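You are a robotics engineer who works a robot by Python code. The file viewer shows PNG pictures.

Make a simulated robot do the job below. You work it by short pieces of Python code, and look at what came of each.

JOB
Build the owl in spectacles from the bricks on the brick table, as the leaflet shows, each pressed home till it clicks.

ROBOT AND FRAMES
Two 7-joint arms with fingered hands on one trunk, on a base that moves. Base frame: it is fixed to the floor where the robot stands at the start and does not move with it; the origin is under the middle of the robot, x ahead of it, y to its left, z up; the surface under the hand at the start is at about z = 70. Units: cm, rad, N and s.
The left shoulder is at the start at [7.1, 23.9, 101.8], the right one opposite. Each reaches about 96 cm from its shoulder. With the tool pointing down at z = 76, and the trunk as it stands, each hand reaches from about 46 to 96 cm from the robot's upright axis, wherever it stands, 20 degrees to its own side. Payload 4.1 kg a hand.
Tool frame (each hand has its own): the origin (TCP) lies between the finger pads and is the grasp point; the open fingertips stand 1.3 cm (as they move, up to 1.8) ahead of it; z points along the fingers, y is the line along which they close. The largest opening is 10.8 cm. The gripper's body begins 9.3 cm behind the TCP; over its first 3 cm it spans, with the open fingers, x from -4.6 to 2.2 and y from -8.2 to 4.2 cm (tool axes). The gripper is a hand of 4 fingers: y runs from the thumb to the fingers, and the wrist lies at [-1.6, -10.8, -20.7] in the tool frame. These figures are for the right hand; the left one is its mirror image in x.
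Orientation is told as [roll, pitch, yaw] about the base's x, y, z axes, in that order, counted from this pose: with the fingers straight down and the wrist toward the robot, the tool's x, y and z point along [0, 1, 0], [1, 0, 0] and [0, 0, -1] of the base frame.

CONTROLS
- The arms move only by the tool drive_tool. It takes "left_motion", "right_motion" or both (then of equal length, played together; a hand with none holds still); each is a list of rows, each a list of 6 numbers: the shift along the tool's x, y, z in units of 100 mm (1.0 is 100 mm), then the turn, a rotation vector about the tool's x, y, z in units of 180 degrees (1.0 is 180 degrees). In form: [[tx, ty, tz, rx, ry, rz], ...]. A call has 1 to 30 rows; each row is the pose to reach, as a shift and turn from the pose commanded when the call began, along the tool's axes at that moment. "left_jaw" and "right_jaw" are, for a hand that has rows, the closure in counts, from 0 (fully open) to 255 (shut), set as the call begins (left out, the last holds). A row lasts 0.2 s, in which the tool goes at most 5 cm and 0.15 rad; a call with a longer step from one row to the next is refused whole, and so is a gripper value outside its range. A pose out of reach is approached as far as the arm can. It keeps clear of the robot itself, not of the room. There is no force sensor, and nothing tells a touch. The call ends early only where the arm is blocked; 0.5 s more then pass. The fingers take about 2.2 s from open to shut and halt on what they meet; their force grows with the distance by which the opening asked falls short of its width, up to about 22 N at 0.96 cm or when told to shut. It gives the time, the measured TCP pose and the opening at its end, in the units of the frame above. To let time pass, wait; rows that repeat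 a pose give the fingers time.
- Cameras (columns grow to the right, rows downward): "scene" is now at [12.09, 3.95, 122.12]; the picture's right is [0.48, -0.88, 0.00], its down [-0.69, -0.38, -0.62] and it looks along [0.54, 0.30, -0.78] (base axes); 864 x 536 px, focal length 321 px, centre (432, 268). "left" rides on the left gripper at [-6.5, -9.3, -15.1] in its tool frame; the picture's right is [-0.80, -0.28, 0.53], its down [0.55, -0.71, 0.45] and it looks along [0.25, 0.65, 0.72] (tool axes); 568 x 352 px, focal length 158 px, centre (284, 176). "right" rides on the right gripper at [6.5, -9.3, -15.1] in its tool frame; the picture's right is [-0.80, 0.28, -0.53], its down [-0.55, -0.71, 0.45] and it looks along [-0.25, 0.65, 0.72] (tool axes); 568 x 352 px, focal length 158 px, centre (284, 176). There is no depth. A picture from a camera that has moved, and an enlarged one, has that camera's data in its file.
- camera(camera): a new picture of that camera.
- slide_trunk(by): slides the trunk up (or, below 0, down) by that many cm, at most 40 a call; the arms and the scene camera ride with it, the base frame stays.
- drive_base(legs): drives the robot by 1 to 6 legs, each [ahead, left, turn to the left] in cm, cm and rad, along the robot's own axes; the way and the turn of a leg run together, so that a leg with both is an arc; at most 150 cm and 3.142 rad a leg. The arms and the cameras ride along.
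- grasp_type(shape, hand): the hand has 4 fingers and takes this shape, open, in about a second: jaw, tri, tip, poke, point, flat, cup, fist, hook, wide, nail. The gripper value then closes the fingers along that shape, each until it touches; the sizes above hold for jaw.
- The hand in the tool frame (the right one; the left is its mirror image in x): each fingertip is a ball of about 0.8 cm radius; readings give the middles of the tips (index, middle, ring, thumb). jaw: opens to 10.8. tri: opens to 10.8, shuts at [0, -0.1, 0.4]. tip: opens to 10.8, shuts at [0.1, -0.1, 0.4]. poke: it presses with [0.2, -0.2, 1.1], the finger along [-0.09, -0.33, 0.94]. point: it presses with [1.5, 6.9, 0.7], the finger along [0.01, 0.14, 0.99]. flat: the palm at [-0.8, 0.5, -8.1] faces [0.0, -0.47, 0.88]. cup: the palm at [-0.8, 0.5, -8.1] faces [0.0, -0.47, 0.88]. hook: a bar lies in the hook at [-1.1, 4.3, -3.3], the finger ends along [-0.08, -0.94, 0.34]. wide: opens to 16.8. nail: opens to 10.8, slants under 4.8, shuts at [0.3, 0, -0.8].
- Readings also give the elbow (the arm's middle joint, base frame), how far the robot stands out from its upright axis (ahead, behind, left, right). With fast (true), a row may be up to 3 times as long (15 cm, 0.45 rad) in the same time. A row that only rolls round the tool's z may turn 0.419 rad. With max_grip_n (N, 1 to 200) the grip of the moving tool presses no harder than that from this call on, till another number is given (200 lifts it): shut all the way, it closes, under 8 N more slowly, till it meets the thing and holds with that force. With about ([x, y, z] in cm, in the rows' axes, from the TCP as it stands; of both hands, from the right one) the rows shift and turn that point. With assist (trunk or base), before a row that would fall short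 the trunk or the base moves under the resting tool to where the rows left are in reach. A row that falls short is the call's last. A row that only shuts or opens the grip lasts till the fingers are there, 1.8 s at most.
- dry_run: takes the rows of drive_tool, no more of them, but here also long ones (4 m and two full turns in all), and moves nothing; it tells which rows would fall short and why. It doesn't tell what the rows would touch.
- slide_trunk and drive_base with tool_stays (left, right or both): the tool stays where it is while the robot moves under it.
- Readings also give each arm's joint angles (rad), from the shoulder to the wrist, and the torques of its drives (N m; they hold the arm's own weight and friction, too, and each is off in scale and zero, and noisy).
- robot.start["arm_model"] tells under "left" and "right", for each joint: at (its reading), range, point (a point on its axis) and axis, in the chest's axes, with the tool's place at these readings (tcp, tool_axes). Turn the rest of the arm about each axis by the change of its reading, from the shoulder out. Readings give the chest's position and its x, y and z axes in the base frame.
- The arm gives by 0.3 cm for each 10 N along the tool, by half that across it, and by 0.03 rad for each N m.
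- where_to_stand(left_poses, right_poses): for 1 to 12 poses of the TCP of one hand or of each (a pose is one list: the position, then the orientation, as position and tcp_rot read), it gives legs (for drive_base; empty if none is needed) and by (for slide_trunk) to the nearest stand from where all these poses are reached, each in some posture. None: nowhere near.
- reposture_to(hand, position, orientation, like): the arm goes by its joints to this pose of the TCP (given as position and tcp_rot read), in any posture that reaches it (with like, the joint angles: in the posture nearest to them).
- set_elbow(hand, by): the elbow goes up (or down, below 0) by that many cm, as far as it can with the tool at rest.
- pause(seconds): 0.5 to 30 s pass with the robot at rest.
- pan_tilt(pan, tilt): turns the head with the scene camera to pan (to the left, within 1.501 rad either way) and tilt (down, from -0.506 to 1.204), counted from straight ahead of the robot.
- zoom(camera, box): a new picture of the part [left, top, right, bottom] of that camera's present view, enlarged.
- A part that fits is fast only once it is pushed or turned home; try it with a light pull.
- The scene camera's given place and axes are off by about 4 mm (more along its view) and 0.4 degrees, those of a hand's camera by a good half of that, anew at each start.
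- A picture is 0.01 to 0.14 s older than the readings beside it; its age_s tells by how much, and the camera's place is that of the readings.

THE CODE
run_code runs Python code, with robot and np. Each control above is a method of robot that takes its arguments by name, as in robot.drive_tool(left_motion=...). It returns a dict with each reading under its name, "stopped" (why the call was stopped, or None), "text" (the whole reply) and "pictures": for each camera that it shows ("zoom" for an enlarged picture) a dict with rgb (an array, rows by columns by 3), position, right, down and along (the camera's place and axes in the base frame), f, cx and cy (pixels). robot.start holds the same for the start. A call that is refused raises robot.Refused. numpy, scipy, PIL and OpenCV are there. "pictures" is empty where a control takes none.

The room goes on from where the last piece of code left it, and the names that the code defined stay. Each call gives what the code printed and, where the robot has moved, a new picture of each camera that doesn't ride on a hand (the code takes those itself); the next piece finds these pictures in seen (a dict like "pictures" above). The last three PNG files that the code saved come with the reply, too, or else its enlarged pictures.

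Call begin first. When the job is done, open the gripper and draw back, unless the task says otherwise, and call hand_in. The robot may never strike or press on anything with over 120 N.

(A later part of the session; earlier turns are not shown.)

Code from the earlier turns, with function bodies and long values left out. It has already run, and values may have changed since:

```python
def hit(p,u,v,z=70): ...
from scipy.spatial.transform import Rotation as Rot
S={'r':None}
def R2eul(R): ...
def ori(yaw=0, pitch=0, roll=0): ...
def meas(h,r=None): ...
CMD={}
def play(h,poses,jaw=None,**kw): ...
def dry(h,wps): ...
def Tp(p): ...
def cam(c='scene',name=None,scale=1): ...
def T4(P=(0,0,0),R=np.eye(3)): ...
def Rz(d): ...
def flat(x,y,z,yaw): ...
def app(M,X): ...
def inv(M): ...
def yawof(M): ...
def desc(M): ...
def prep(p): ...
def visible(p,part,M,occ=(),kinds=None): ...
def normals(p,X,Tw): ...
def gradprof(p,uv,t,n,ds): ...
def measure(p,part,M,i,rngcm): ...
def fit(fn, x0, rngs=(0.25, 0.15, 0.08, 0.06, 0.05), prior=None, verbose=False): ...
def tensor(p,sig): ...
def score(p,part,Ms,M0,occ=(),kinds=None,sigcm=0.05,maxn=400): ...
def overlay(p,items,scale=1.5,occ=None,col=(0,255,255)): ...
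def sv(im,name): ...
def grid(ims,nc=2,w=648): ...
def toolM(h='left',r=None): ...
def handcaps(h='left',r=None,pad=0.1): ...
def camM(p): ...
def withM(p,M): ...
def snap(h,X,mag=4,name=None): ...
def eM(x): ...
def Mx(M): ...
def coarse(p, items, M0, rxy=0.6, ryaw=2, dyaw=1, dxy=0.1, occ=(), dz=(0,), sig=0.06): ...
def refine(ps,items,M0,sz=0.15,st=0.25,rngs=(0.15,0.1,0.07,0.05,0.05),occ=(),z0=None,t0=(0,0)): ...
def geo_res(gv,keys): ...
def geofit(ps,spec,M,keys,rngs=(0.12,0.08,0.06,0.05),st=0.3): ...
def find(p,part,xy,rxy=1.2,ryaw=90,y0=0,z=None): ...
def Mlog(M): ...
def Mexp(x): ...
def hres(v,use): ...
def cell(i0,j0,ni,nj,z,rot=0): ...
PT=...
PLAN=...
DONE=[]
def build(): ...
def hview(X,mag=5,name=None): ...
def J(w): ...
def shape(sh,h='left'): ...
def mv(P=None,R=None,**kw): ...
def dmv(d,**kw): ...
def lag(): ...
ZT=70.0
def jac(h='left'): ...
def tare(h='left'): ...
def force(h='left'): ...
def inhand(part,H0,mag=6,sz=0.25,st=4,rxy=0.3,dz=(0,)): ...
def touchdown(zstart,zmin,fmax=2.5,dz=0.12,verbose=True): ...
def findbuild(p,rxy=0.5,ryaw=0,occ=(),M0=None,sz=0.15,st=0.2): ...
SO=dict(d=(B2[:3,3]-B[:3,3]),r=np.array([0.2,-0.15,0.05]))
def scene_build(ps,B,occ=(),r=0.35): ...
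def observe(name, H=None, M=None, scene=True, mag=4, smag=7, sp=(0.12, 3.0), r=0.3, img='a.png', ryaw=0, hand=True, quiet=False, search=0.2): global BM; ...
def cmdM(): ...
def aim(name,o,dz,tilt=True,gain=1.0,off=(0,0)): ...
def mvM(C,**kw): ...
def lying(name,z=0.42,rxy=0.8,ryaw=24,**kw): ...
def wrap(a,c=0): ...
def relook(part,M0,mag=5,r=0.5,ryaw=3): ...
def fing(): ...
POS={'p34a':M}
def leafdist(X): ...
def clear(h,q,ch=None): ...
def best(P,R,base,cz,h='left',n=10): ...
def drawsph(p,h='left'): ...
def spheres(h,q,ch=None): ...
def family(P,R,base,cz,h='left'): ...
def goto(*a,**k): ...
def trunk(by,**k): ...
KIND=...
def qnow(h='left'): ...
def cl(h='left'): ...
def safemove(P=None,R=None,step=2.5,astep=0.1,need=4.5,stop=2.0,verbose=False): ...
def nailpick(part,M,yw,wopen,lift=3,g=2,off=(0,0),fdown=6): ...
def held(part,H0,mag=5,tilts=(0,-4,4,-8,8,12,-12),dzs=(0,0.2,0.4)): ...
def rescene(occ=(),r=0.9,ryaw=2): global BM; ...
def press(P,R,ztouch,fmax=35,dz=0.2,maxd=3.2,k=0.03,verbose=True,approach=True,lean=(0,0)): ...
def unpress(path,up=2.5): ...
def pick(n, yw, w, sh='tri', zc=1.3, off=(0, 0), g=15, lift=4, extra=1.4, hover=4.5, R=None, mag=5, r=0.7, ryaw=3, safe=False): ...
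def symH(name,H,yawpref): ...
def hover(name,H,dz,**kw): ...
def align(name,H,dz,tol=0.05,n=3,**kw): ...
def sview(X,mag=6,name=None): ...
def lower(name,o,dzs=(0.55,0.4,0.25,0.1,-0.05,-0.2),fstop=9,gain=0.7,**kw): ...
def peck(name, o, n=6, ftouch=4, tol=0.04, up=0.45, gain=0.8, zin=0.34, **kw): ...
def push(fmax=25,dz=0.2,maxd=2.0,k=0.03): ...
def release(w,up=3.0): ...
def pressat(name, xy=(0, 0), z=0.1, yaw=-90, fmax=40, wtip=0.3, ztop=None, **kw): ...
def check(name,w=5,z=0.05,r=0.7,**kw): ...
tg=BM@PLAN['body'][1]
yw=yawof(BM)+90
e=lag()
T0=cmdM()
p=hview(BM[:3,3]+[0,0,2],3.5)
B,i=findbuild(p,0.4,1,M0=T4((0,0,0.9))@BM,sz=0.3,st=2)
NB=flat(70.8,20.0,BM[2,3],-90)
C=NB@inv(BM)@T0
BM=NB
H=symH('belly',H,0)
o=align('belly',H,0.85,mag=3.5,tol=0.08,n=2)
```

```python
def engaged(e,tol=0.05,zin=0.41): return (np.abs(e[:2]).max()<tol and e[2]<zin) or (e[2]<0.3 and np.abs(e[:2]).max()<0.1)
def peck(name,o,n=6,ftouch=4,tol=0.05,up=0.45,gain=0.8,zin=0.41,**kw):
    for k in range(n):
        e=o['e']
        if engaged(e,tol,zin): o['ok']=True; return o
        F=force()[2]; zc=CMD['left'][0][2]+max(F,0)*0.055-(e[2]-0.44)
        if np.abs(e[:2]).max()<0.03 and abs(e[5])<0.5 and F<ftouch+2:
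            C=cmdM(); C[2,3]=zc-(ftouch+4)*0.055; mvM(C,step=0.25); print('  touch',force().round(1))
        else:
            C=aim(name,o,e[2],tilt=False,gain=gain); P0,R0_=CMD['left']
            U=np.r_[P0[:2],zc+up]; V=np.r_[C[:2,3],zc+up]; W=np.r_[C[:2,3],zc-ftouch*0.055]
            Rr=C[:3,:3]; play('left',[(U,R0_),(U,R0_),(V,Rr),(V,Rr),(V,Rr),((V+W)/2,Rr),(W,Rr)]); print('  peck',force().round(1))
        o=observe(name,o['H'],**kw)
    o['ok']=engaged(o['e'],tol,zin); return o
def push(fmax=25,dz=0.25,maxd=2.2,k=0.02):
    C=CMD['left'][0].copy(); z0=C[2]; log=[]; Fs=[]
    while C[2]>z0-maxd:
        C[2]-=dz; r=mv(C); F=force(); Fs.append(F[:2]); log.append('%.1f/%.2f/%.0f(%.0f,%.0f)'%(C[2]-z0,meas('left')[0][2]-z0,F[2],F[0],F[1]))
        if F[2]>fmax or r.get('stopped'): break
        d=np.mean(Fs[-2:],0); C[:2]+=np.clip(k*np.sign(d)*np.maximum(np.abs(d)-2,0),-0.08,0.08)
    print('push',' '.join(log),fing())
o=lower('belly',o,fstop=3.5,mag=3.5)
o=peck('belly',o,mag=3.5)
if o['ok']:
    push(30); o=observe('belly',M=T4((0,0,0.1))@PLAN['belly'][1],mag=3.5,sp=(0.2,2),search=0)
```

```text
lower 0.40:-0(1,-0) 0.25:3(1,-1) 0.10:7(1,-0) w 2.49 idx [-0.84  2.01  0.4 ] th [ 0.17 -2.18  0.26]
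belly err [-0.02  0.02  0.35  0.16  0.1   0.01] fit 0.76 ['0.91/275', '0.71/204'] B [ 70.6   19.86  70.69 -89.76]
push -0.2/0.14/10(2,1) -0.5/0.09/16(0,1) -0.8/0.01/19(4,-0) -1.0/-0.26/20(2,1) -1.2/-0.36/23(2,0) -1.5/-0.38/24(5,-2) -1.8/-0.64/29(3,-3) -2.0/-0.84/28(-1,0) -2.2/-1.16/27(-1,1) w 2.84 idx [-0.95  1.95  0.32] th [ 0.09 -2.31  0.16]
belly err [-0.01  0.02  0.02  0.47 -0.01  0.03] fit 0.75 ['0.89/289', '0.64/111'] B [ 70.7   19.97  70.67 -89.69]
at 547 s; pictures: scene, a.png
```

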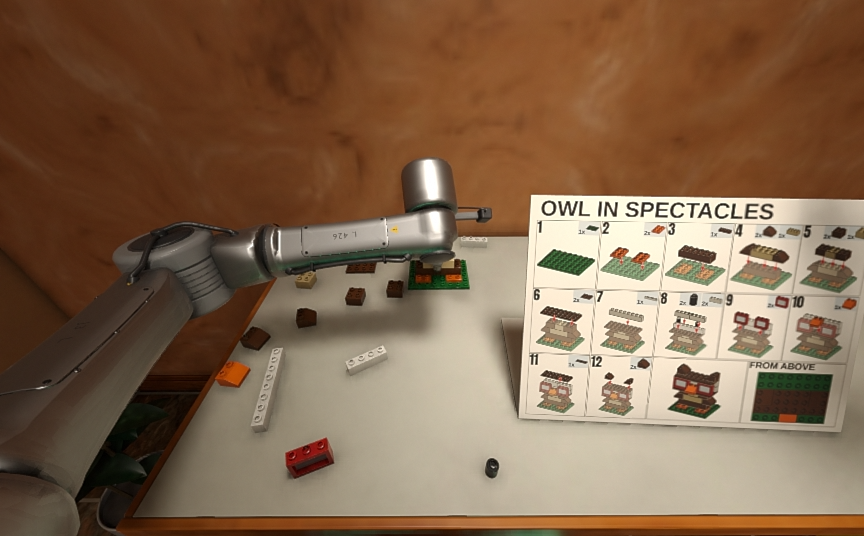

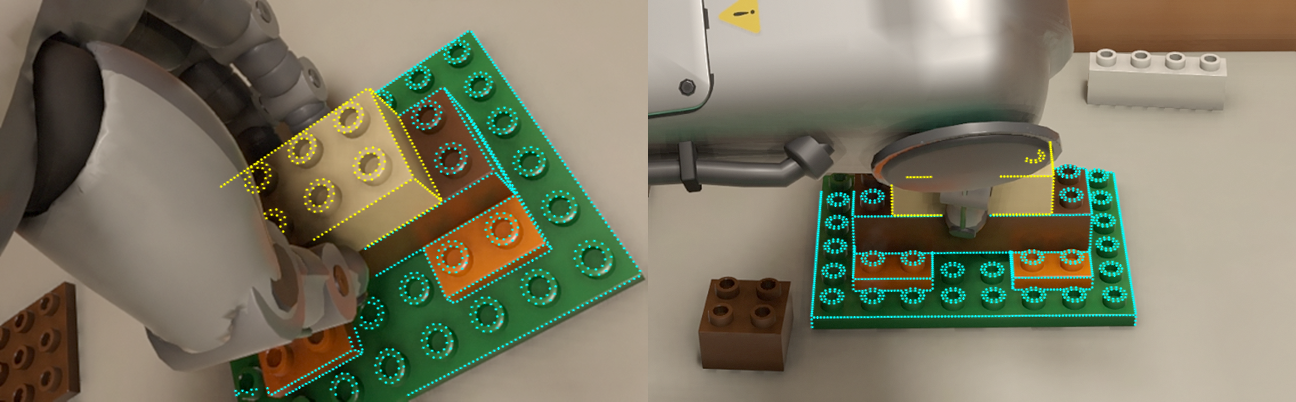

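```python
def press(P,R,ztouch,fmax=40,comp=0.06,lean=(0,0),verbose=True):
    mv((P[0],P[1],ztouch+1.5),R,hold=0,step=2)
    e=lag(); mv((P[0]-0.6*e[0],P[1]-0.6*e[1],ztouch+0.6),hold=1); tare()
    C0=CMD['left'][0].copy(); path=[C0.copy()]; log=[]; d=0; F=np.zeros(3); dirv=np.array([lean[0],lean[1],-1.0])-comp*R[:,1]*[1,1,0]
    while d<3.6:
        st=0.9 if d==0 else float(np.clip((fmax-F[2])/24,0.2,0.6)); d+=st
        C=C0+[0,0,-min(d,0.6)]+dirv*max(d-0.6,0); r=mv(C,step=0.3); path.append(C.copy()); F=force()
        tp=app(toolM(),np.array(S['r']['left_fingertips'])[[0,3]]).mean(0)
        log.append('%.1f/%.2f/%.0f(%.0f,%.0f)'%(0.6-d,tp[2]-(ztouch-0.4),F[2],F[0],F[1]))
        if F[2]>fmax-2 or r.get('stopped'): break
    if verbose: print('press',' '.join(log))
    return path
def unpress(path,up=2.5):
    R=CMD['left'][1]; pts=path[::-1][1:]+[path[0]+[0,0,0.6],path[0]+[0,0,up]]
    play('left',[(p_,R) for p_ in pts])
release(4.8,4)
pressat('belly',(0,0),z=0.0,fmax=45)
o=check('belly',mag=3.5)
```

```text
press -0.3/0.03/12(-3,-1) -0.9/0.11/22(1,-1) -1.5/0.09/34(0,6) -2.0/0.01/41(0,6) -2.2/0.06/46(0,7)
belly err [ 0.    0.01  0.04  0.54 -0.1  -0.06] fit 0.79 ['0.94/416', '0.94/382'] B [ 70.72  19.92  70.59 -89.81]
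at 571 s; pictures: scene, a.png
```

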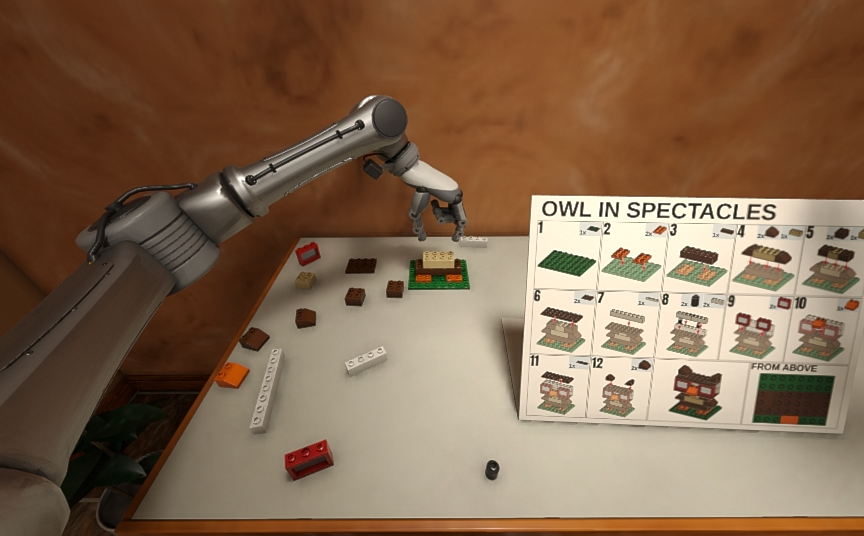

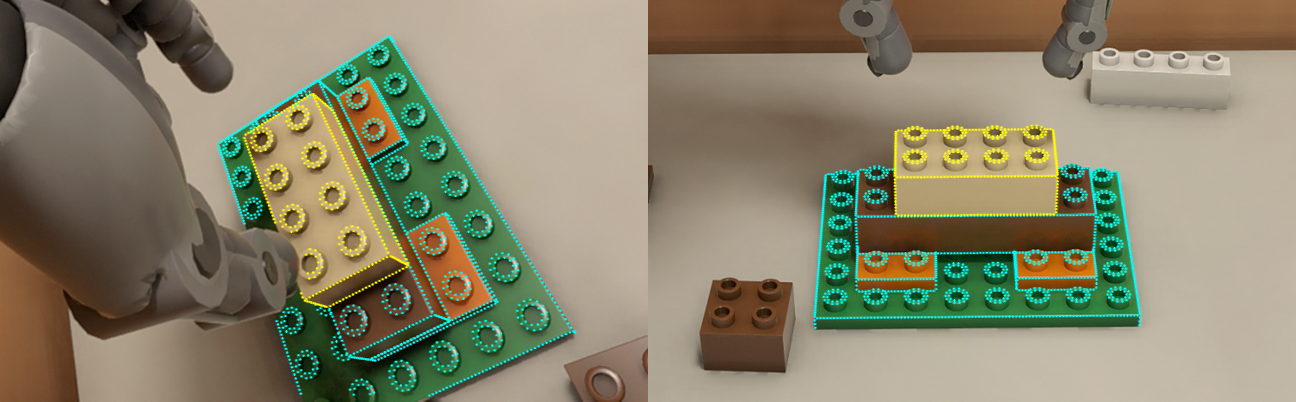

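```python
DONE.append('belly'); press.__defaults__=(40,0.12,(0,0),True)
mv((66,32,82),ori(-30),step=3); mv((57.7,44.5,78),ori(14),step=3); print(cl(),qnow().round(2))
H=pick('sla',yawof(POS['sla']),3.2,sh='tip',off=(0,0.75),lift=7,mag=6,zc=1.15,g=12)
mv((64,32,81),ori(5),step=3); hover('wingR',H,3.2,step=3); print(cl())
hover('wingR',H,2.3,step=1.5,hold=1)
o=align('wingR',H,2.5,mag=4,tol=0.08,n=2)
```

```text
{'leaf': (np.float64(23.9), 'hand'), 'wall': np.float64(26.3), 'table': np.float64(8.9)} [ 1.18  1.25 -1.03  2.46  0.97 -1.66  1.68]
found pos [57.532 44.333 69.956] rpy [-0.   -0.   14.29] 0.8 {'leaf': (np.float64(24.5), 'hand'), 'wall': np.float64(26.6), 'table': np.float64(6.9)}
shut w 2.53 idx [-0.04  1.83  0.45] th [ 0.11 -2.38  0.31] [ 1.3 -0.2 -1. ]
H pos [-0.673 -0.11   1.65 ] rpy [179.49   0.23  91.46] 0.83
lifted w 2.51 idx [-0.06  1.84  0.52] th [ 0.05 -2.31  0.26] H pos [-0.709 -0.079  1.636] rpy [179.45  -0.3   91.93] 0.82
{'leaf': (np.float64(2.6), 'hand'), 'wall': np.float64(13.1), 'table': np.float64(9.0)}
wingR err [-0.03 -0.11  2.27 -0.81 -0.47 -0.1 ] fit 0.76 ['0.82/183', '0.89/88'] B [ 70.62  19.87  70.62 -89.83]
wingR err [ 0.04  0.    2.61 -0.03 -0.12 -0.07] fit 0.77 ['0.82/183', '0.86/87'] B [ 70.61  19.87  70.69 -89.79]
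at 587 s; pictures: scene, a.png
```

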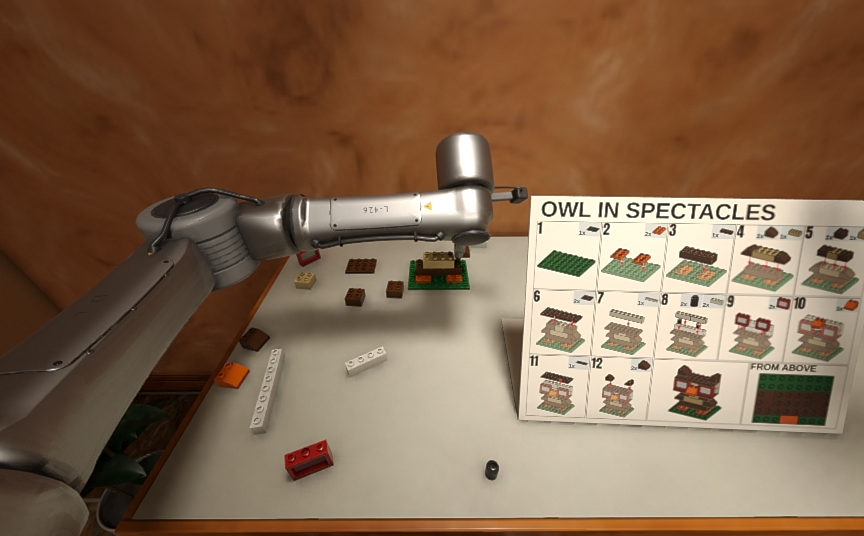

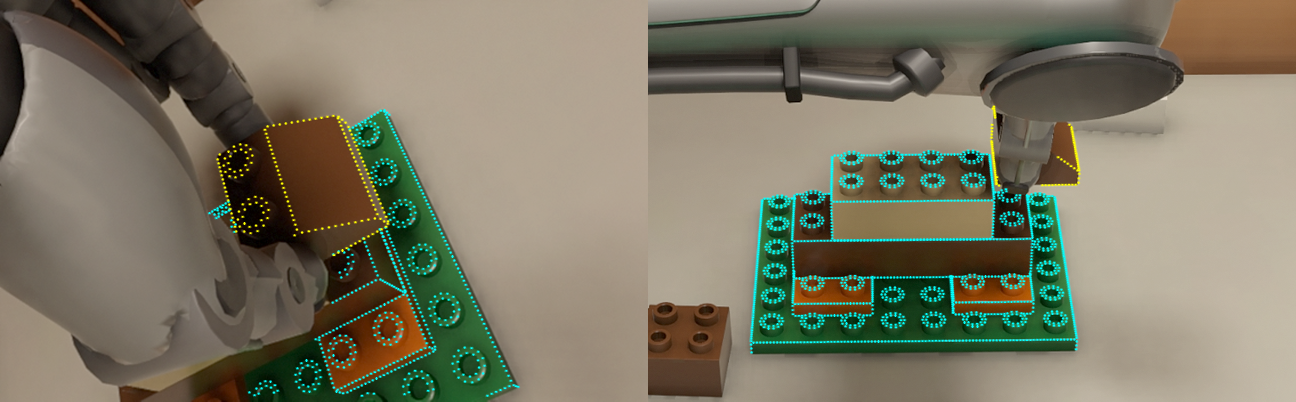

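```python
def slidein(name,o,off,dz=0.8,**kw):
    mvM(aim(name,o,o['e'][2],off=off,gain=1.0),hold=1); tare()
    dmv((0,0,dz-o['e'][2]),step=0.5,hold=1); print('slid in, F',force().round(1))
    return observe(name,o['H'],**kw)
o=slidein('wingR',o,(0.2,0),mag=4)
o=lower('wingR',o,fstop=3,mag=4,gain=0.9)
o=peck('wingR',o,mag=4,ftouch=3)
if o['ok']:
    push(16,maxd=1.2); o=observe('wingR',M=T4((0,0,0.1))@PLAN['wingR'][1],mag=4,sp=(0.2,2),search=0)
```

```text
slid in, F [0.3 0.  0.2]
wingR err [ 0.27  0.06  0.58  0.15 -0.08 -0.14] fit 0.75 ['0.78/183', '0.81/75'] B [ 70.67  19.88  70.67 -89.73]
lower 0.40:0(-1,1) 0.25:-0(-1,0) 0.10:2(-0,0) -0.05:6(-0,-0) w 2.58 idx [-0.06  1.84  0.52] th [ 0.05 -2.31  0.26]
wingR err [ 0.    0.03  0.24  0.15 -0.63  0.12] fit 0.76 ['0.79/184', '0.81/47'] B [ 70.77  19.89  70.57 -89.45]
push -0.2/-0.25/5(-0,-0) -0.5/-0.25/10(0,-0) -0.8/-0.46/15(0,2) -1.0/-0.33/17(2,1) w 2.65 idx [-0.07  1.87  0.35] th [ 0.05 -2.31  0.26]
wingR err [ 0.    0.03  0.02 -0.01 -0.24 -0.  ] fit 0.75 ['0.75/184', '0.66/42'] B [ 70.7   19.88  70.7  -89.51]
at 594 s; pictures: scene, a.png
```

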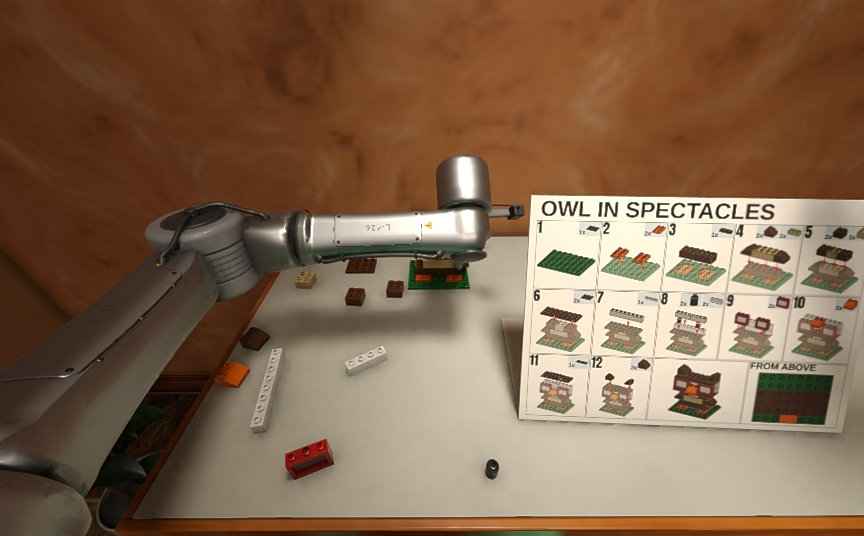

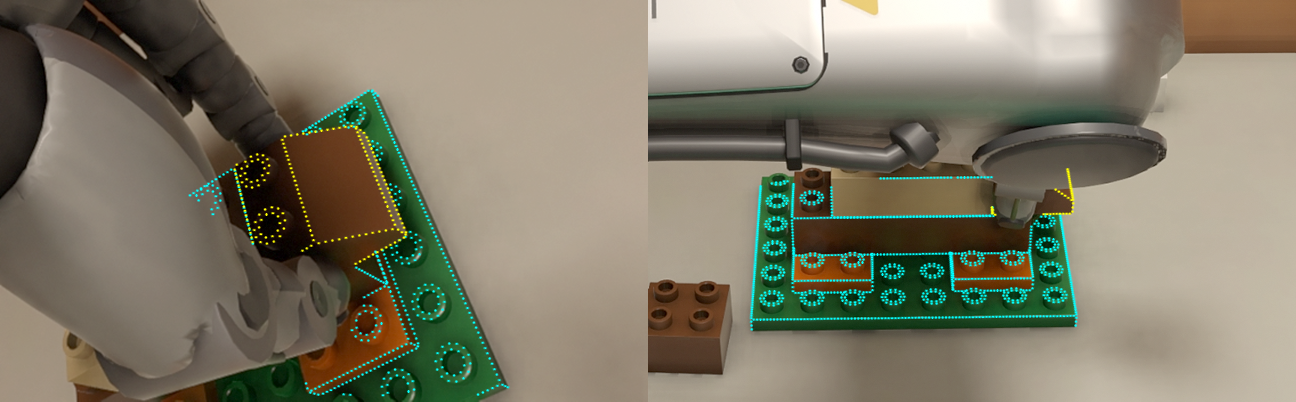

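```python
release(4.6,4); o=check('wingR',mag=4,w=4.6); DONE.append('wingR')
mv((64,36,82),ori(-15),step=3)
def short(t): return t.split('\n')[0][:230]
for wps in [[((53,52.4,76),ori(-15.7)),((53,52.4,71.5),ori(-15.7))],[((58,44,74),ori(-60)),((58,44,71.5),ori(-135))],[((58,44,74),ori(10)),((58,44,71.5),ori(45))],[((58,44,74),ori(10)),((58,44,71.5),ori(60))]]:
    print(short(dry('left',wps)))
```

```text
wingR err [-0.01  0.02  0.03 -0.06 -0.29 -0.05] fit 0.75 ['0.75/218', '0.85/135'] B [ 70.54  19.9   70.71 -89.42]
every row is in reach
every row is in reach
every row is in reach
every row is in reach
at 602 s; pictures: scene, a.png
```

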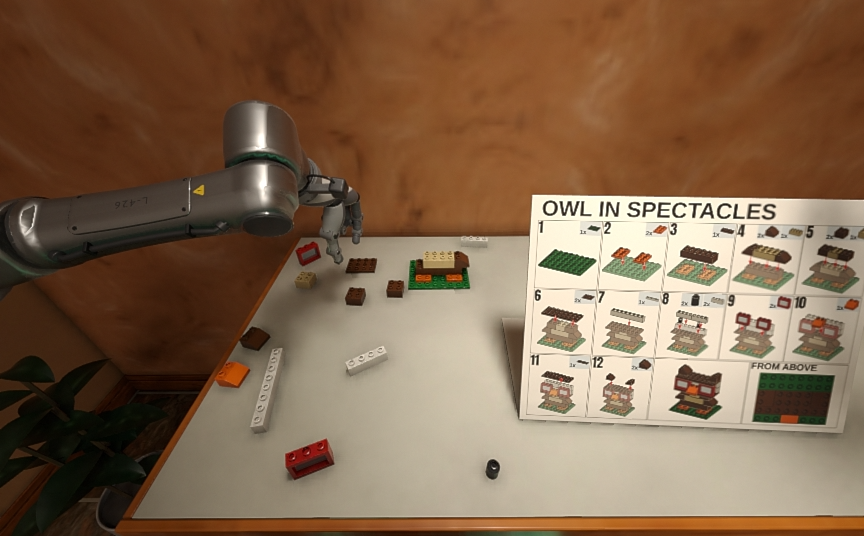

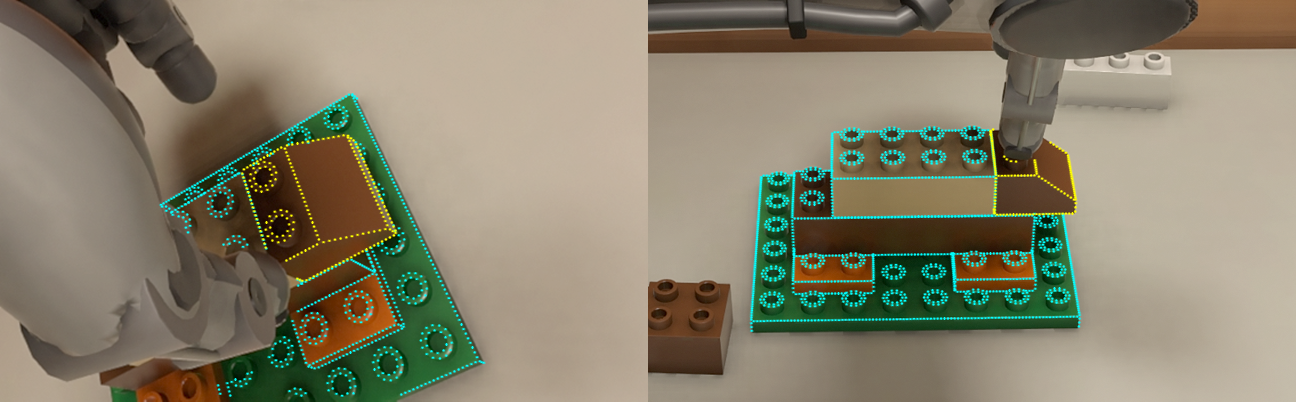

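```python
def putdown(n,H,x,y,yaw,w,zup=3,tilt=False,safe=False,up=4):
    # yaw: the part's yaw on the table
    C=flat(x,y,ZT,yaw)@inv(H)
    if not tilt:
        R_=ori(np.degrees(R2eul(C[:3,:3]))[2]); C=T4(np.array([x,y,ZT])-R_@H[:3,3],R_)
    if safe: safemove(C[:3,3]+[0,0,zup],C[:3,:3],need=3)
    else: mvM(T4((0,0,zup))@C,step=2.5)
    e=lag(); mvM(T4((0,0,0.5))@C,step=1); tare()
    for dz in (0.2,0.05,-0.1,-0.25):
        mvM(T4((0,0,dz))@C)
        if force()[2]>1.5: break
    mv(jaw=J(w),hold=3); dmv((0,0,up),step=1); part=PT[KIND[n]]
    M,info,p=relook(part,flat(x,y,ZT,yaw),mag=5 if part.nx<6 else 3.5,r=0.6,ryaw=3 if part.kind!='round' else 0); POS[n]=flat(M[0,3],M[1,3],ZT,yawof(M)); print('put',n,desc(M),round(info['good'],2)); sv(overlay(p,[(part,M)],1.1),'b.png')
H=pick('slb',yawof(POS['slb']),3.2,sh='tip',off=(0,0.7),lift=3.5,mag=6,zc=1.15,g=10,extra=1.1); print(cl())
mv((57.5,45,75),ori(-70),step=2.5)
putdown('slb',H,58,44,-128,4.6); print(cl(),qnow().round(2))
mv((58,44,77),ori(-40)); mv((58,44,77),ori(52)); print(cl(),qnow().round(2))
H=pick('slb',wrap(yawof(POS['slb'])+180),3.2,sh='tip',off=(0,0.75),lift=7,mag=6,zc=1.15,g=12)
```

```text
found pos [52.436 51.609 69.967] rpy [ -0.01  -0.01 -15.88] 0.82 {'leaf': (np.float64(37.8), 'hand'), 'wall': np.float64(30.7), 'table': np.float64(6.9)}
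shut w 2.70 idx [0.08 2.03 0.42] th [ 0.12 -2.16  0.36] [ 1.1  0.2 -1. ]
H pos [-0.722  0.021  1.436] rpy [179.41  -0.07  90.85] 0.87
lifted w 2.71 idx [0.08 2.03 0.42] th [ 0.12 -2.16  0.36] H pos [-0.726  0.025  1.434] rpy [178.95  -0.24  90.9 ] 0.85
{'leaf': (np.float64(37.6), 'hand'), 'wall': np.float64(30.5), 'table': np.float64(5.9)}
put slb pos [58.231 44.179 69.951] rpy [   0.03    0.02 -129.22] 0.87
{'leaf': (np.float64(29.4), 'hand'), 'wall': np.float64(14.2), 'table': np.float64(6.3)} [ 1.06  1.   -0.64  1.75  2.09 -1.74 -1.16]
{'leaf': (np.float64(20.3), 'hand'), 'wall': np.float64(27.0), 'table': np.float64(7.7)} [ 1.38  1.08 -1.23  2.36  1.19 -2.01  2.4 ]
found pos [58.126 44.257 69.992] rpy [  -0.02   -0.01 -129.11] 0.81 {'leaf': (np.float64(19.9), 'hand'), 'wall': np.float64(26.1), 'table': np.float64(6.9)}
shut w 2.76 idx [0.01 1.91 0.35] th [ 0.11 -2.32  0.25] [-0.2 -0.1  0.1]
H pos [ 0.663 -0.069  1.378] rpy [179.88   0.21 -89.56] 0.8
lifted w 2.75 idx [-0.19  1.85  0.37] th [ 0.11 -2.32  0.25] H pos [ 0.634 -0.071  1.381] rpy [-179.96    0.03  -88.83] 0.86
at 635 s; pictures: scene, b.png, a.png
```

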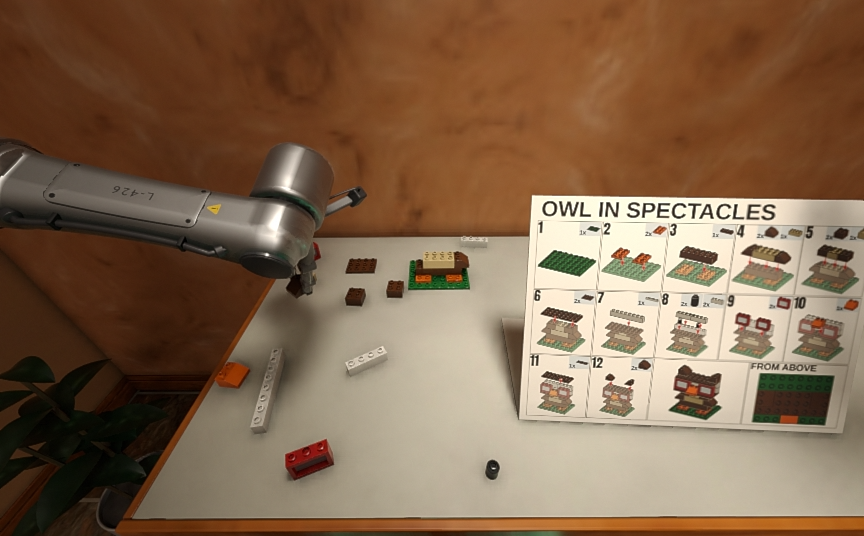

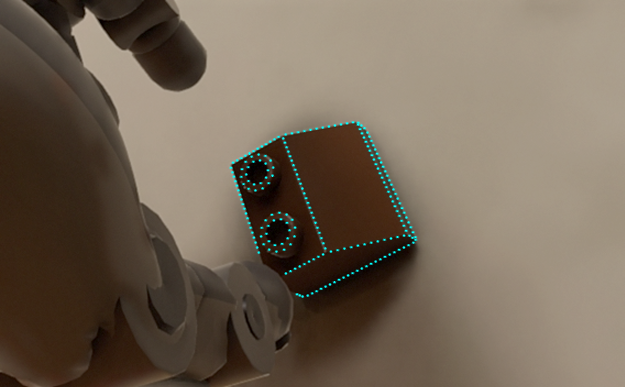

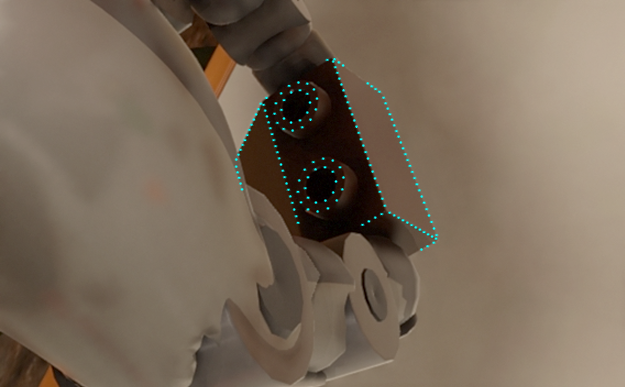

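```python
mv((62,36,80),ori(15),step=3); hover('wingL',H,3.4,step=3); print(cl())
hover('wingL',H,2.6,step=1.5,hold=1)
o=align('wingL',H,2.6,mag=4,tol=0.12,n=1)
o=slidein('wingL',o,(-0.2,0),dz=0.9,mag=4)
o=lower('wingL',o,fstop=3,mag=4,gain=0.9)
o=peck('wingL',o,mag=4,ftouch=3)
if o['ok']:
    push(16,maxd=1.2); o=observe('wingL',M=T4((0,0,0.1))@PLAN['wingL'][1],mag=4,sp=(0.2,2),search=0)
```

```text
{'leaf': (np.float64(7.1), 'hand'), 'wall': np.float64(12.8), 'table': np.float64(8.7)}
wingL err [-0.08  0.05  2.44  0.05  0.02  0.49] fit 0.81 ['0.84/168', '0.86/52'] B [ 70.56  19.83  70.74 -89.46]
wingL err [0.03 0.01 2.65 0.02 0.25 0.06] fit 0.79 ['0.82/169', '0.76/52'] B [ 70.55  19.84  70.76 -89.34]
slid in, F [ 0.6  0.1 -0.6]
wingL err [-0.08 -0.14  0.96 -0.03 -0.29 -0.47] fit 0.81 ['0.82/144', '0.83/53'] B [ 70.49  19.91  70.78 -89.24]
lower 0.40:1(-0,0) 0.25:3(0,-0) w 2.78 idx [0.01 1.84 0.37] th [ 0.11 -2.32  0.25]
wingL err [ 0.03 -0.03  0.39  0.03 -1.43  0.11] fit 0.81 ['0.73/137', '0.83/52'] B [ 70.68  19.87  70.67 -89.32]
push -0.2/-0.20/7(-0,-0) -0.5/-0.28/8(1,-1) -0.8/-0.45/11(0,-0) -1.0/-0.54/14(-2,2) -1.2/-0.78/16(-1,1) w 2.90 idx [-0.03  1.85  0.31] th [ 0.16 -2.45  0.34]
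wingL err [ 0.03 -0.05  0.08 -0.58  0.4   0.35] fit 0.82 ['0.80/144', '0.71/47'] B [ 70.6   19.86  70.66 -89.33]
at 648 s; pictures: scene, a.png
```

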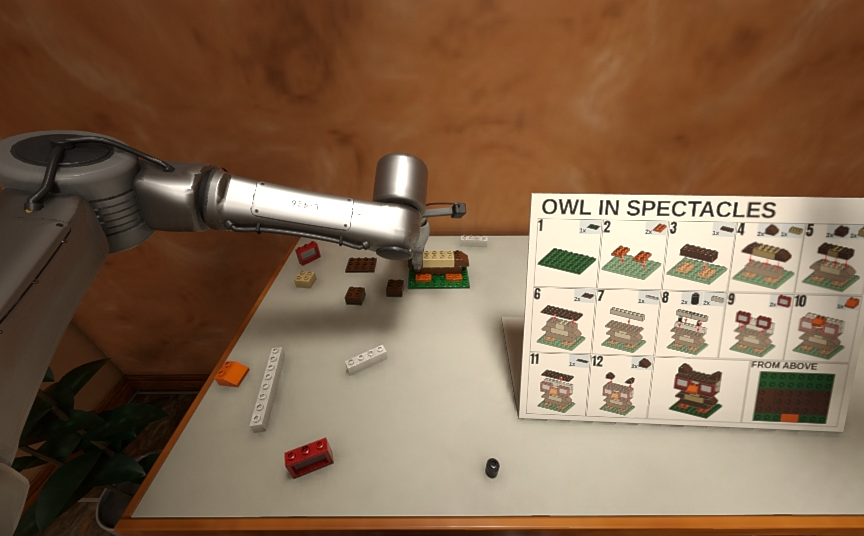

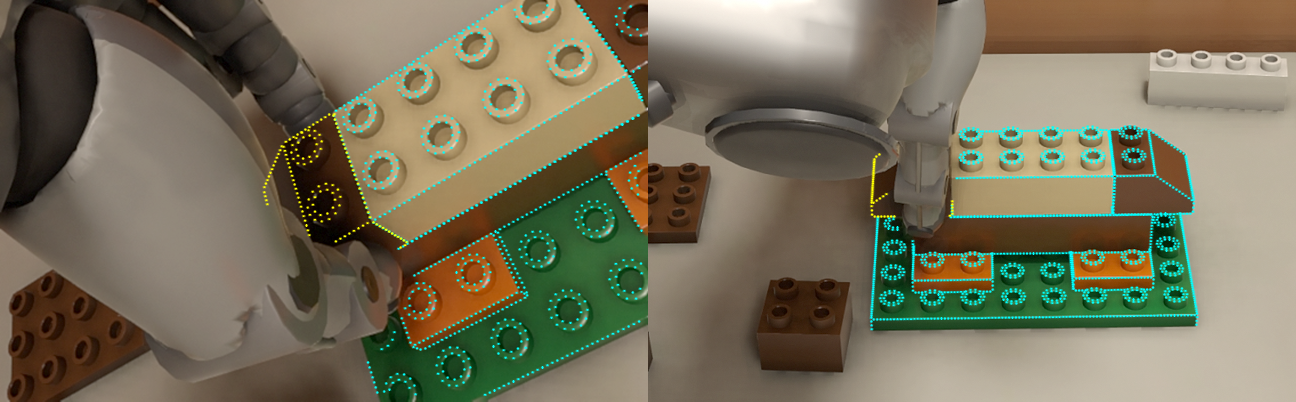

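```python
release(4.6,4)
pressat('wingL',(0.8,0),z=0.05,yaw=0,fmax=28)
mv((68,21,81),ori(-40)); o=check('wingL',mag=4,w=4); DONE.append('wingL')
DONE.remove('wingR'); pressat('wingR',(-0.8,0),z=0.0,yaw=0,fmax=28); print(cl())
mv((70,20,81),ori(-60)); o=check('wingR',mag=4,w=4,img='b.png'); DONE.append('wingR')
```

```text
press -0.3/0.03/11(-0,-1) -0.9/0.00/24(-5,2) -1.1/0.06/28(-5,3)
wingL err [ 0.01  0.06 -0.03 -0.79 -0.06  0.17] fit 0.82 ['1.00/15', '0.75/194'] B [ 70.66  19.82  70.75 -89.5 ]
press -0.3/-0.16/11(-1,2) -0.9/-0.12/22(1,2) -1.1/-0.05/29(-0,2)
{'leaf': (np.float64(2.7), 'hand'), 'wall': np.float64(12.7), 'table': np.float64(10.5)}
wingR err [-0.01 -0.    0.03  0.3  -0.32  0.04] fit 0.78 ['0.70/208', '0.84/206'] B [ 70.69  19.71  70.71 -89.98]
at 679 s; pictures: scene, a.png, b.png
```

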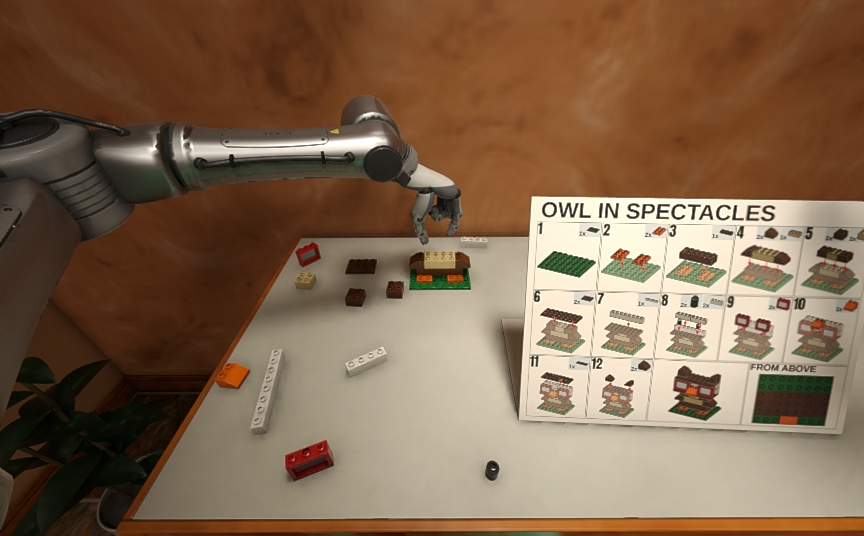

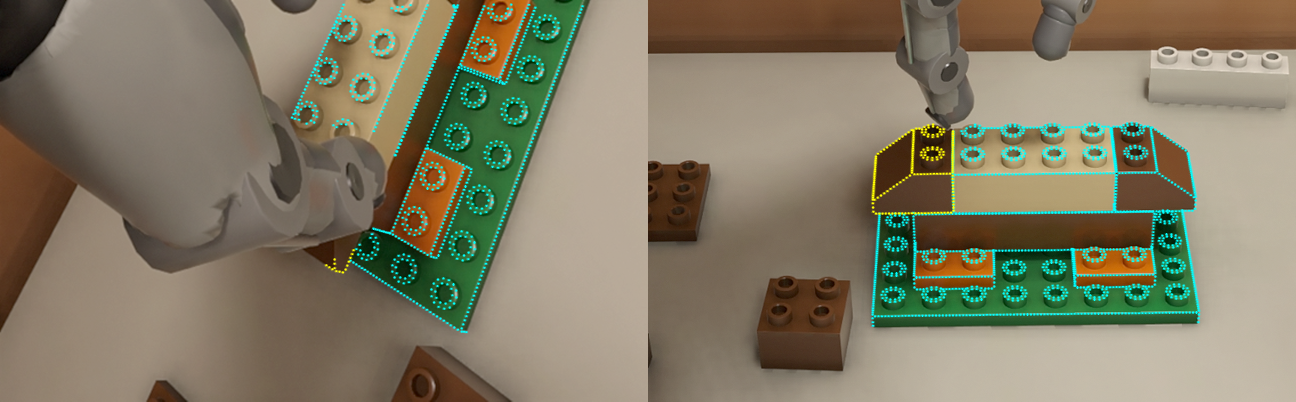

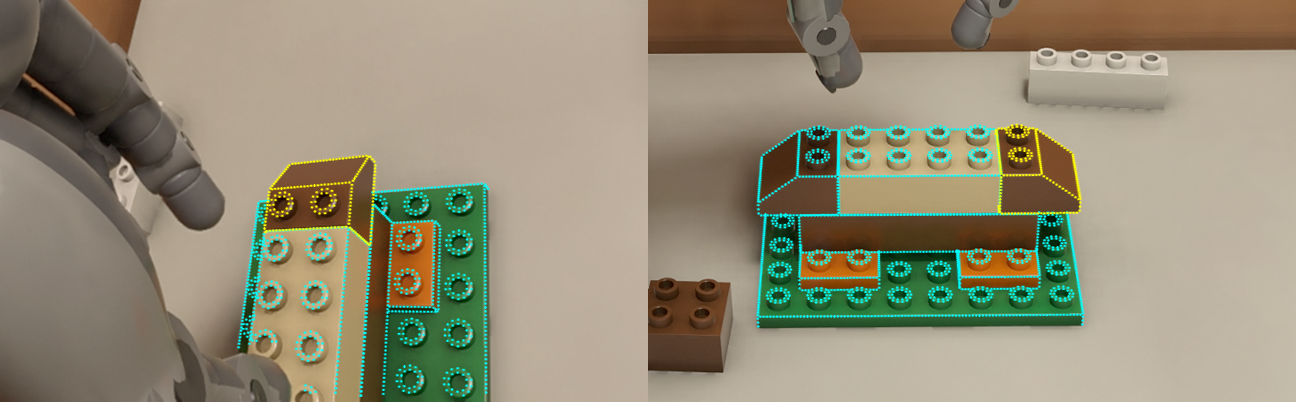

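```python
def seat(name,H,yawpref=0,side=None,mag=4,fpush=22,ftouch=4,maxd=1.4,zhi=2.6):
    H=symH(name,H,yawpref); hover(name,H,zhi+1,step=3); print(cl())
    if side is None:
        hover(name,H,1.0,step=1.5,hold=1); o=align(name,H,0.85,mag=mag,tol=0.1,n=2)
    else:
        hover(name,H,zhi,step=1.5,hold=1); o=align(name,H,zhi,mag=mag,tol=0.15,n=1); o=slidein(name,o,side,dz=0.9,mag=mag)
    o=lower(name,o,fstop=ftouch-0.7,mag=mag,gain=0.85)
    o=peck(name,o,mag=mag,ftouch=ftouch)
    if o['ok']:
        push(fpush,maxd=maxd); o=observe(name,M=T4((0,0,0.1))@PLAN[name][1],mag=mag,sp=(0.2,2),search=0); o['ok']=True
    return o
mv((68,36,82),ori(-20),step=3); mv((68.3,47.5,79),ori(-7),step=3)
H=pick('tan22',yawof(POS['tan22']),3.2,lift=8,mag=6,zc=1.3,g=18,extra=1.2)
mv((70,32,82),ori(0),step=3)
o=seat('chest',H)
```

```text
found pos [67.977 47.861 69.941] rpy [ 0.01 -0.01 -7.46] 0.91 {'leaf': (np.float64(31.0), 'hand'), 'wall': np.float64(15.0), 'table': np.float64(7.2)}
shut w 2.54 idx [-0.88  2.    0.46] th [ 0.06 -2.33  0.25] [-0.5 -0.2  0.5]
H pos [-0.076 -0.013  1.766] rpy [-179.69   -0.26   89.87] 0.85
lifted w 2.54 idx [-0.88  2.    0.46] th [ 0.06 -2.33  0.25] H pos [-0.086 -0.04   1.701] rpy [-179.31   -0.22   89.89] 0.77
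{'leaf': (np.float64(4.1), 'hand'), 'wall': np.float64(12.7), 'table': np.float64(11.3)}
chest err [-0.13 -0.02  0.81 -0.28  1.39  0.99] fit 0.7 ['0.37/90', '0.14/105'] B [ 70.72  19.57  70.7  -89.94]
chest err [ 0.09 -0.1   0.89  0.59  0.44  0.9 ] fit 0.71 ['0.31/97', '0.20/99'] B [ 70.82  19.55  70.73 -90.02]
chest err [-0.09  0.05  0.82  0.9  -0.98 -0.18] fit 0.69 ['0.24/84', '0.24/100'] B [ 70.82  19.67  70.69 -90.05]
lower 0.40:-0(0,-0) 0.25:-0(0,-0) 0.10:1(0,0) -0.05:-0(0,-0) -0.20:2(0,-0) w 0.00 idx [-0.98  0.67  0.45] th [-0.24 -0.13  0.12]
chest err [-0.07  0.1  -0.1  -0.23 -1.04  0.54] fit 0.73 ['0.34/35', '0.23/66'] B [ 70.67  19.51  70.7  -89.93]
  peck [0.1 0.1 0. ]
chest err [ 0.08 -0.1   0.26 -0.77 -1.42  0.25] fit 0.72 ['0.39/77', '0.36/85'] B [ 70.67  19.66  70.64 -89.99]
push -0.2/-0.34/-0(-0,0) -0.5/-0.38/5(1,-0) -0.8/-0.40/10(1,-0) -1.0/-0.42/14(1,-1) -1.2/-0.53/18(1,-0) -1.5/-0.54/22(1,-2) w 0.00 idx [-1.02  0.44  0.41] th [-0.23 -0.26  0.25]
chest err [-0.    0.02  0.02 -0.02 -0.42  0.62] fit 0.72 ['0.31/63', '0.43/85'] B [ 70.73  19.58  70.67 -89.96]
at 708 s; pictures: scene, a.png
```

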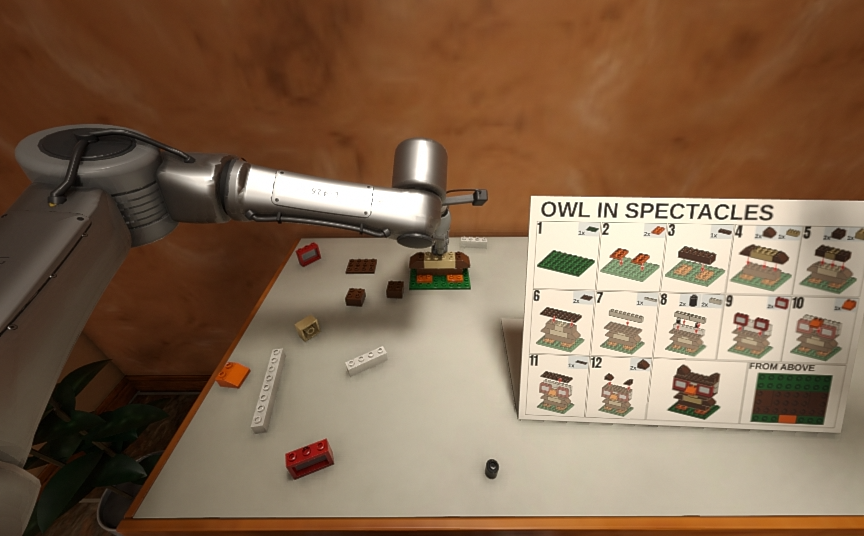

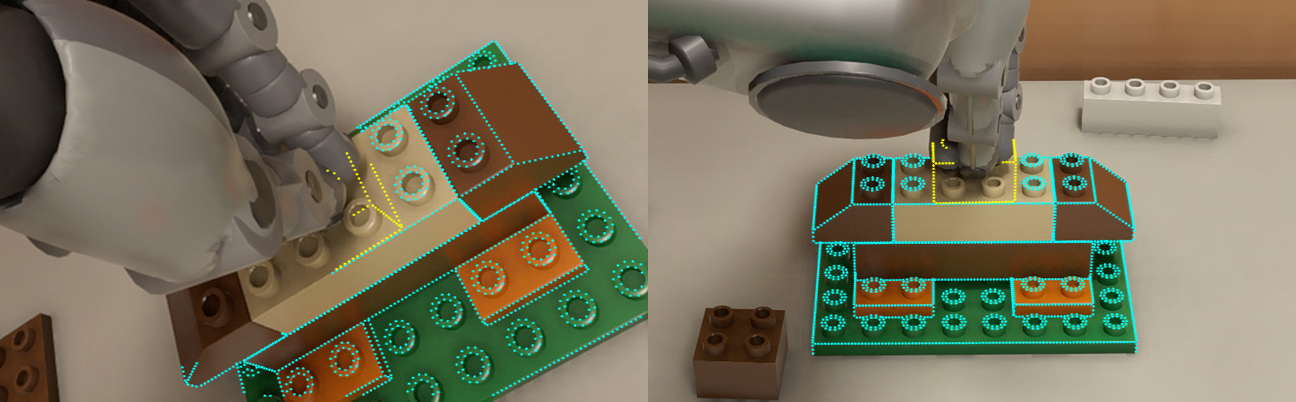

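```python
dmv((0,0,1.2),step=0.5); dmv((0,0,4))
mv((60,45,80),ori(-30),jaw=J(5),via=[((66,30,82),ori(-10))],step=3,max_grip_n=10)
ps=cam('scene'); c=hit(ps,307,328,71.6)-SO['d']*[1,1,0]; print(c)
ps=sview(c+SO['d'],11); ph=hview(c,5)
sv(grid([ph['rgb'],ps['rgb']]),'a.png')
```

```text
[54.521 43.312 71.6  ]
at 713 s; pictures: scene, a.png
```

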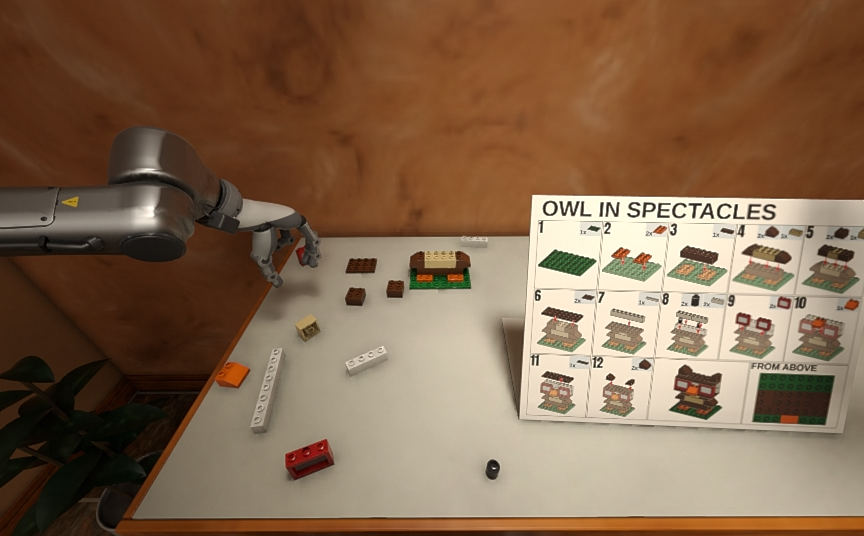

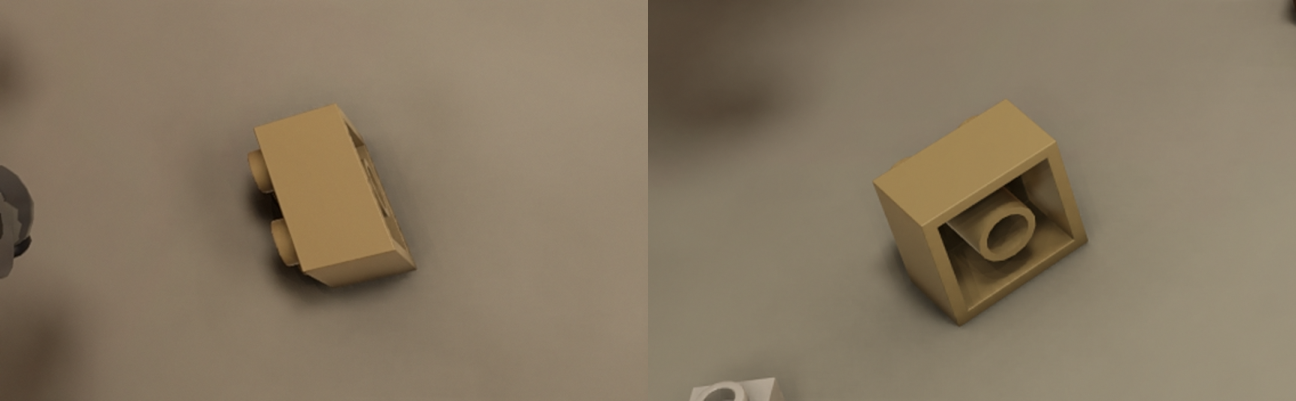

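```python
C4=np.array([hit(ph,u/1.141,v/1.141,73.18) for u,v in [(255,127),(336,104),(394,250),(303,271)]]);print(C4)
sd=(C4[0]-C4[1]+C4[3]-C4[2]);sd/=np.linalg.norm(sd);ps_=np.degrees(np.arctan2(sd[1],sd[0]));cc=C4.mean(0);print(ps_,cc)
Rside=Rz(ps_-90)@Rot.from_euler('x',-90,degrees=True).as_matrix()
M0=T4(np.r_[cc[:2],71.59]-sd*0.95,Rside)
fn=lambda x:[(ph,PT['b22'],T4(x[:3])@T4(M0[:3,3],Rz(x[3])@Rside),(),None)]
x,info=fit(fn,[0,0,0,0],(0.2,0.12,0.07,0.05),prior=lambda x:x[2:3]/0.1);MS=fn(x)[0][2];print(x,info['good']);sv(overlay(ph,[(PT['b22'],MS)],1.1),'a.png')
yw=ps_+x[3]-90; cg=app(MS,(0,0,1.0)); print(yw,cg)
for roll in (-40,40): print(roll,'hand up-direction',-ori(yw,0,roll)[:,2].round(2))
print(short(dry('left',[(cg+[0,0,6],ori(yw,0,-20)),(cg+[0,0,0],ori(yw,0,-40)),((58,42,76),ori(yw,0,0)),((60,44,71.3),ori(yw-20,0,40))])))
```

```text
[[56.016 42.59  73.18 ]
 [54.761 41.204 73.18 ]
 [52.425 43.292 73.18 ]
 [53.67  44.7   73.18 ]]
48.18129247517711 [54.218 42.946 73.18 ]
[-0.003  0.001  0.008  0.535] 0.7966779325430793
-41.283861488276074 [54.242 42.991 71.598]
-40 hand up-direction [0.42 0.48 0.77]
40 hand up-direction [-0.42 -0.48  0.77]
every row is in reach
at 713 s; pictures: scene, a.png
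```

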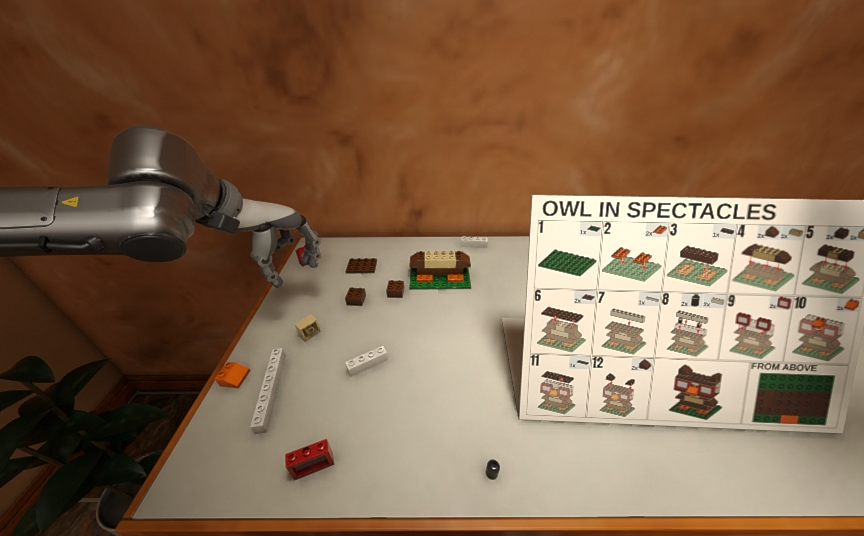

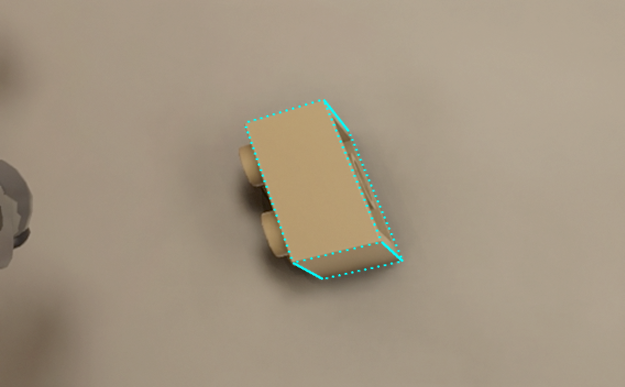

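```python
shape('tip'); R1=ori(yw,0,-42); P1=cg-0.38*R1[:,2]+[0,0,0.1]
mv(P1+[0,0,5],R1,jaw=J(4.4),step=2.5,hold=2,max_grip_n=8); print(cl()); e=lag()
mv(P1-0.6*e+[0,0,2],step=1.5); tare(); mv(P1-0.6*e,step=0.7,hold=1); print(force().round(1),cl())
mv(jaw=255,hold=4,max_grip_n=8); print(fing())
H=inv(toolM())@MS
dmv((0,0,2.5),step=0.8); H,Mw,p,info=held(PT['b22'],H,6,tilts=(0,-4,4),dzs=(0,)); print(desc(H),info['good'],fing()); ims=[overlay(p,[(PT['b22'],Mw)],1.14)]
R2=ori(yw-15,0,42); mv((57,44,74),ori(yw-8,0,0),step=1.5,astep=0.1); mv((59,45,73.4),R2,step=1.5,astep=0.1); print(cl())
H,Mw,p,info=held(PT['b22'],H,6,tilts=(0,-4,4),dzs=(0,)); print(desc(Mw),info['good'],fing()); ims.append(overlay(p,[(PT['b22'],Mw)],1.14)); sv(grid(ims),'a.png')
```

```text
{'leaf': (np.float64(35.1), 'hand'), 'wall': np.float64(24.8), 'table': np.float64(4.7)}
[ 0.2 -0.2 -1. ] {'leaf': (np.float64(34.9), 'hand'), 'wall': np.float64(24.7), 'table': np.float64(-0.2)}
w 2.86 idx [-0.04  2.09  0.32] th [ 0.09 -2.2   0.25]
pos [-0.603  0.175  1.077] rpy [130.56   0.91  90.22] 0.8380789244893014 w 2.79 idx [-0.04  2.09  0.32] th [ 0.09 -2.2   0.25]
{'leaf': (np.float64(28.4), 'hand'), 'wall': np.float64(29.2), 'table': np.float64(2.8)}
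pos [59.217 44.92  72.076] rpy [ -7.33   0.04 -55.62] 0.8641932348966572 w 2.92 idx [-0.04  2.09  0.32] th [ 0.09 -2.2   0.25]
at 726 s; pictures: scene, a.png
```

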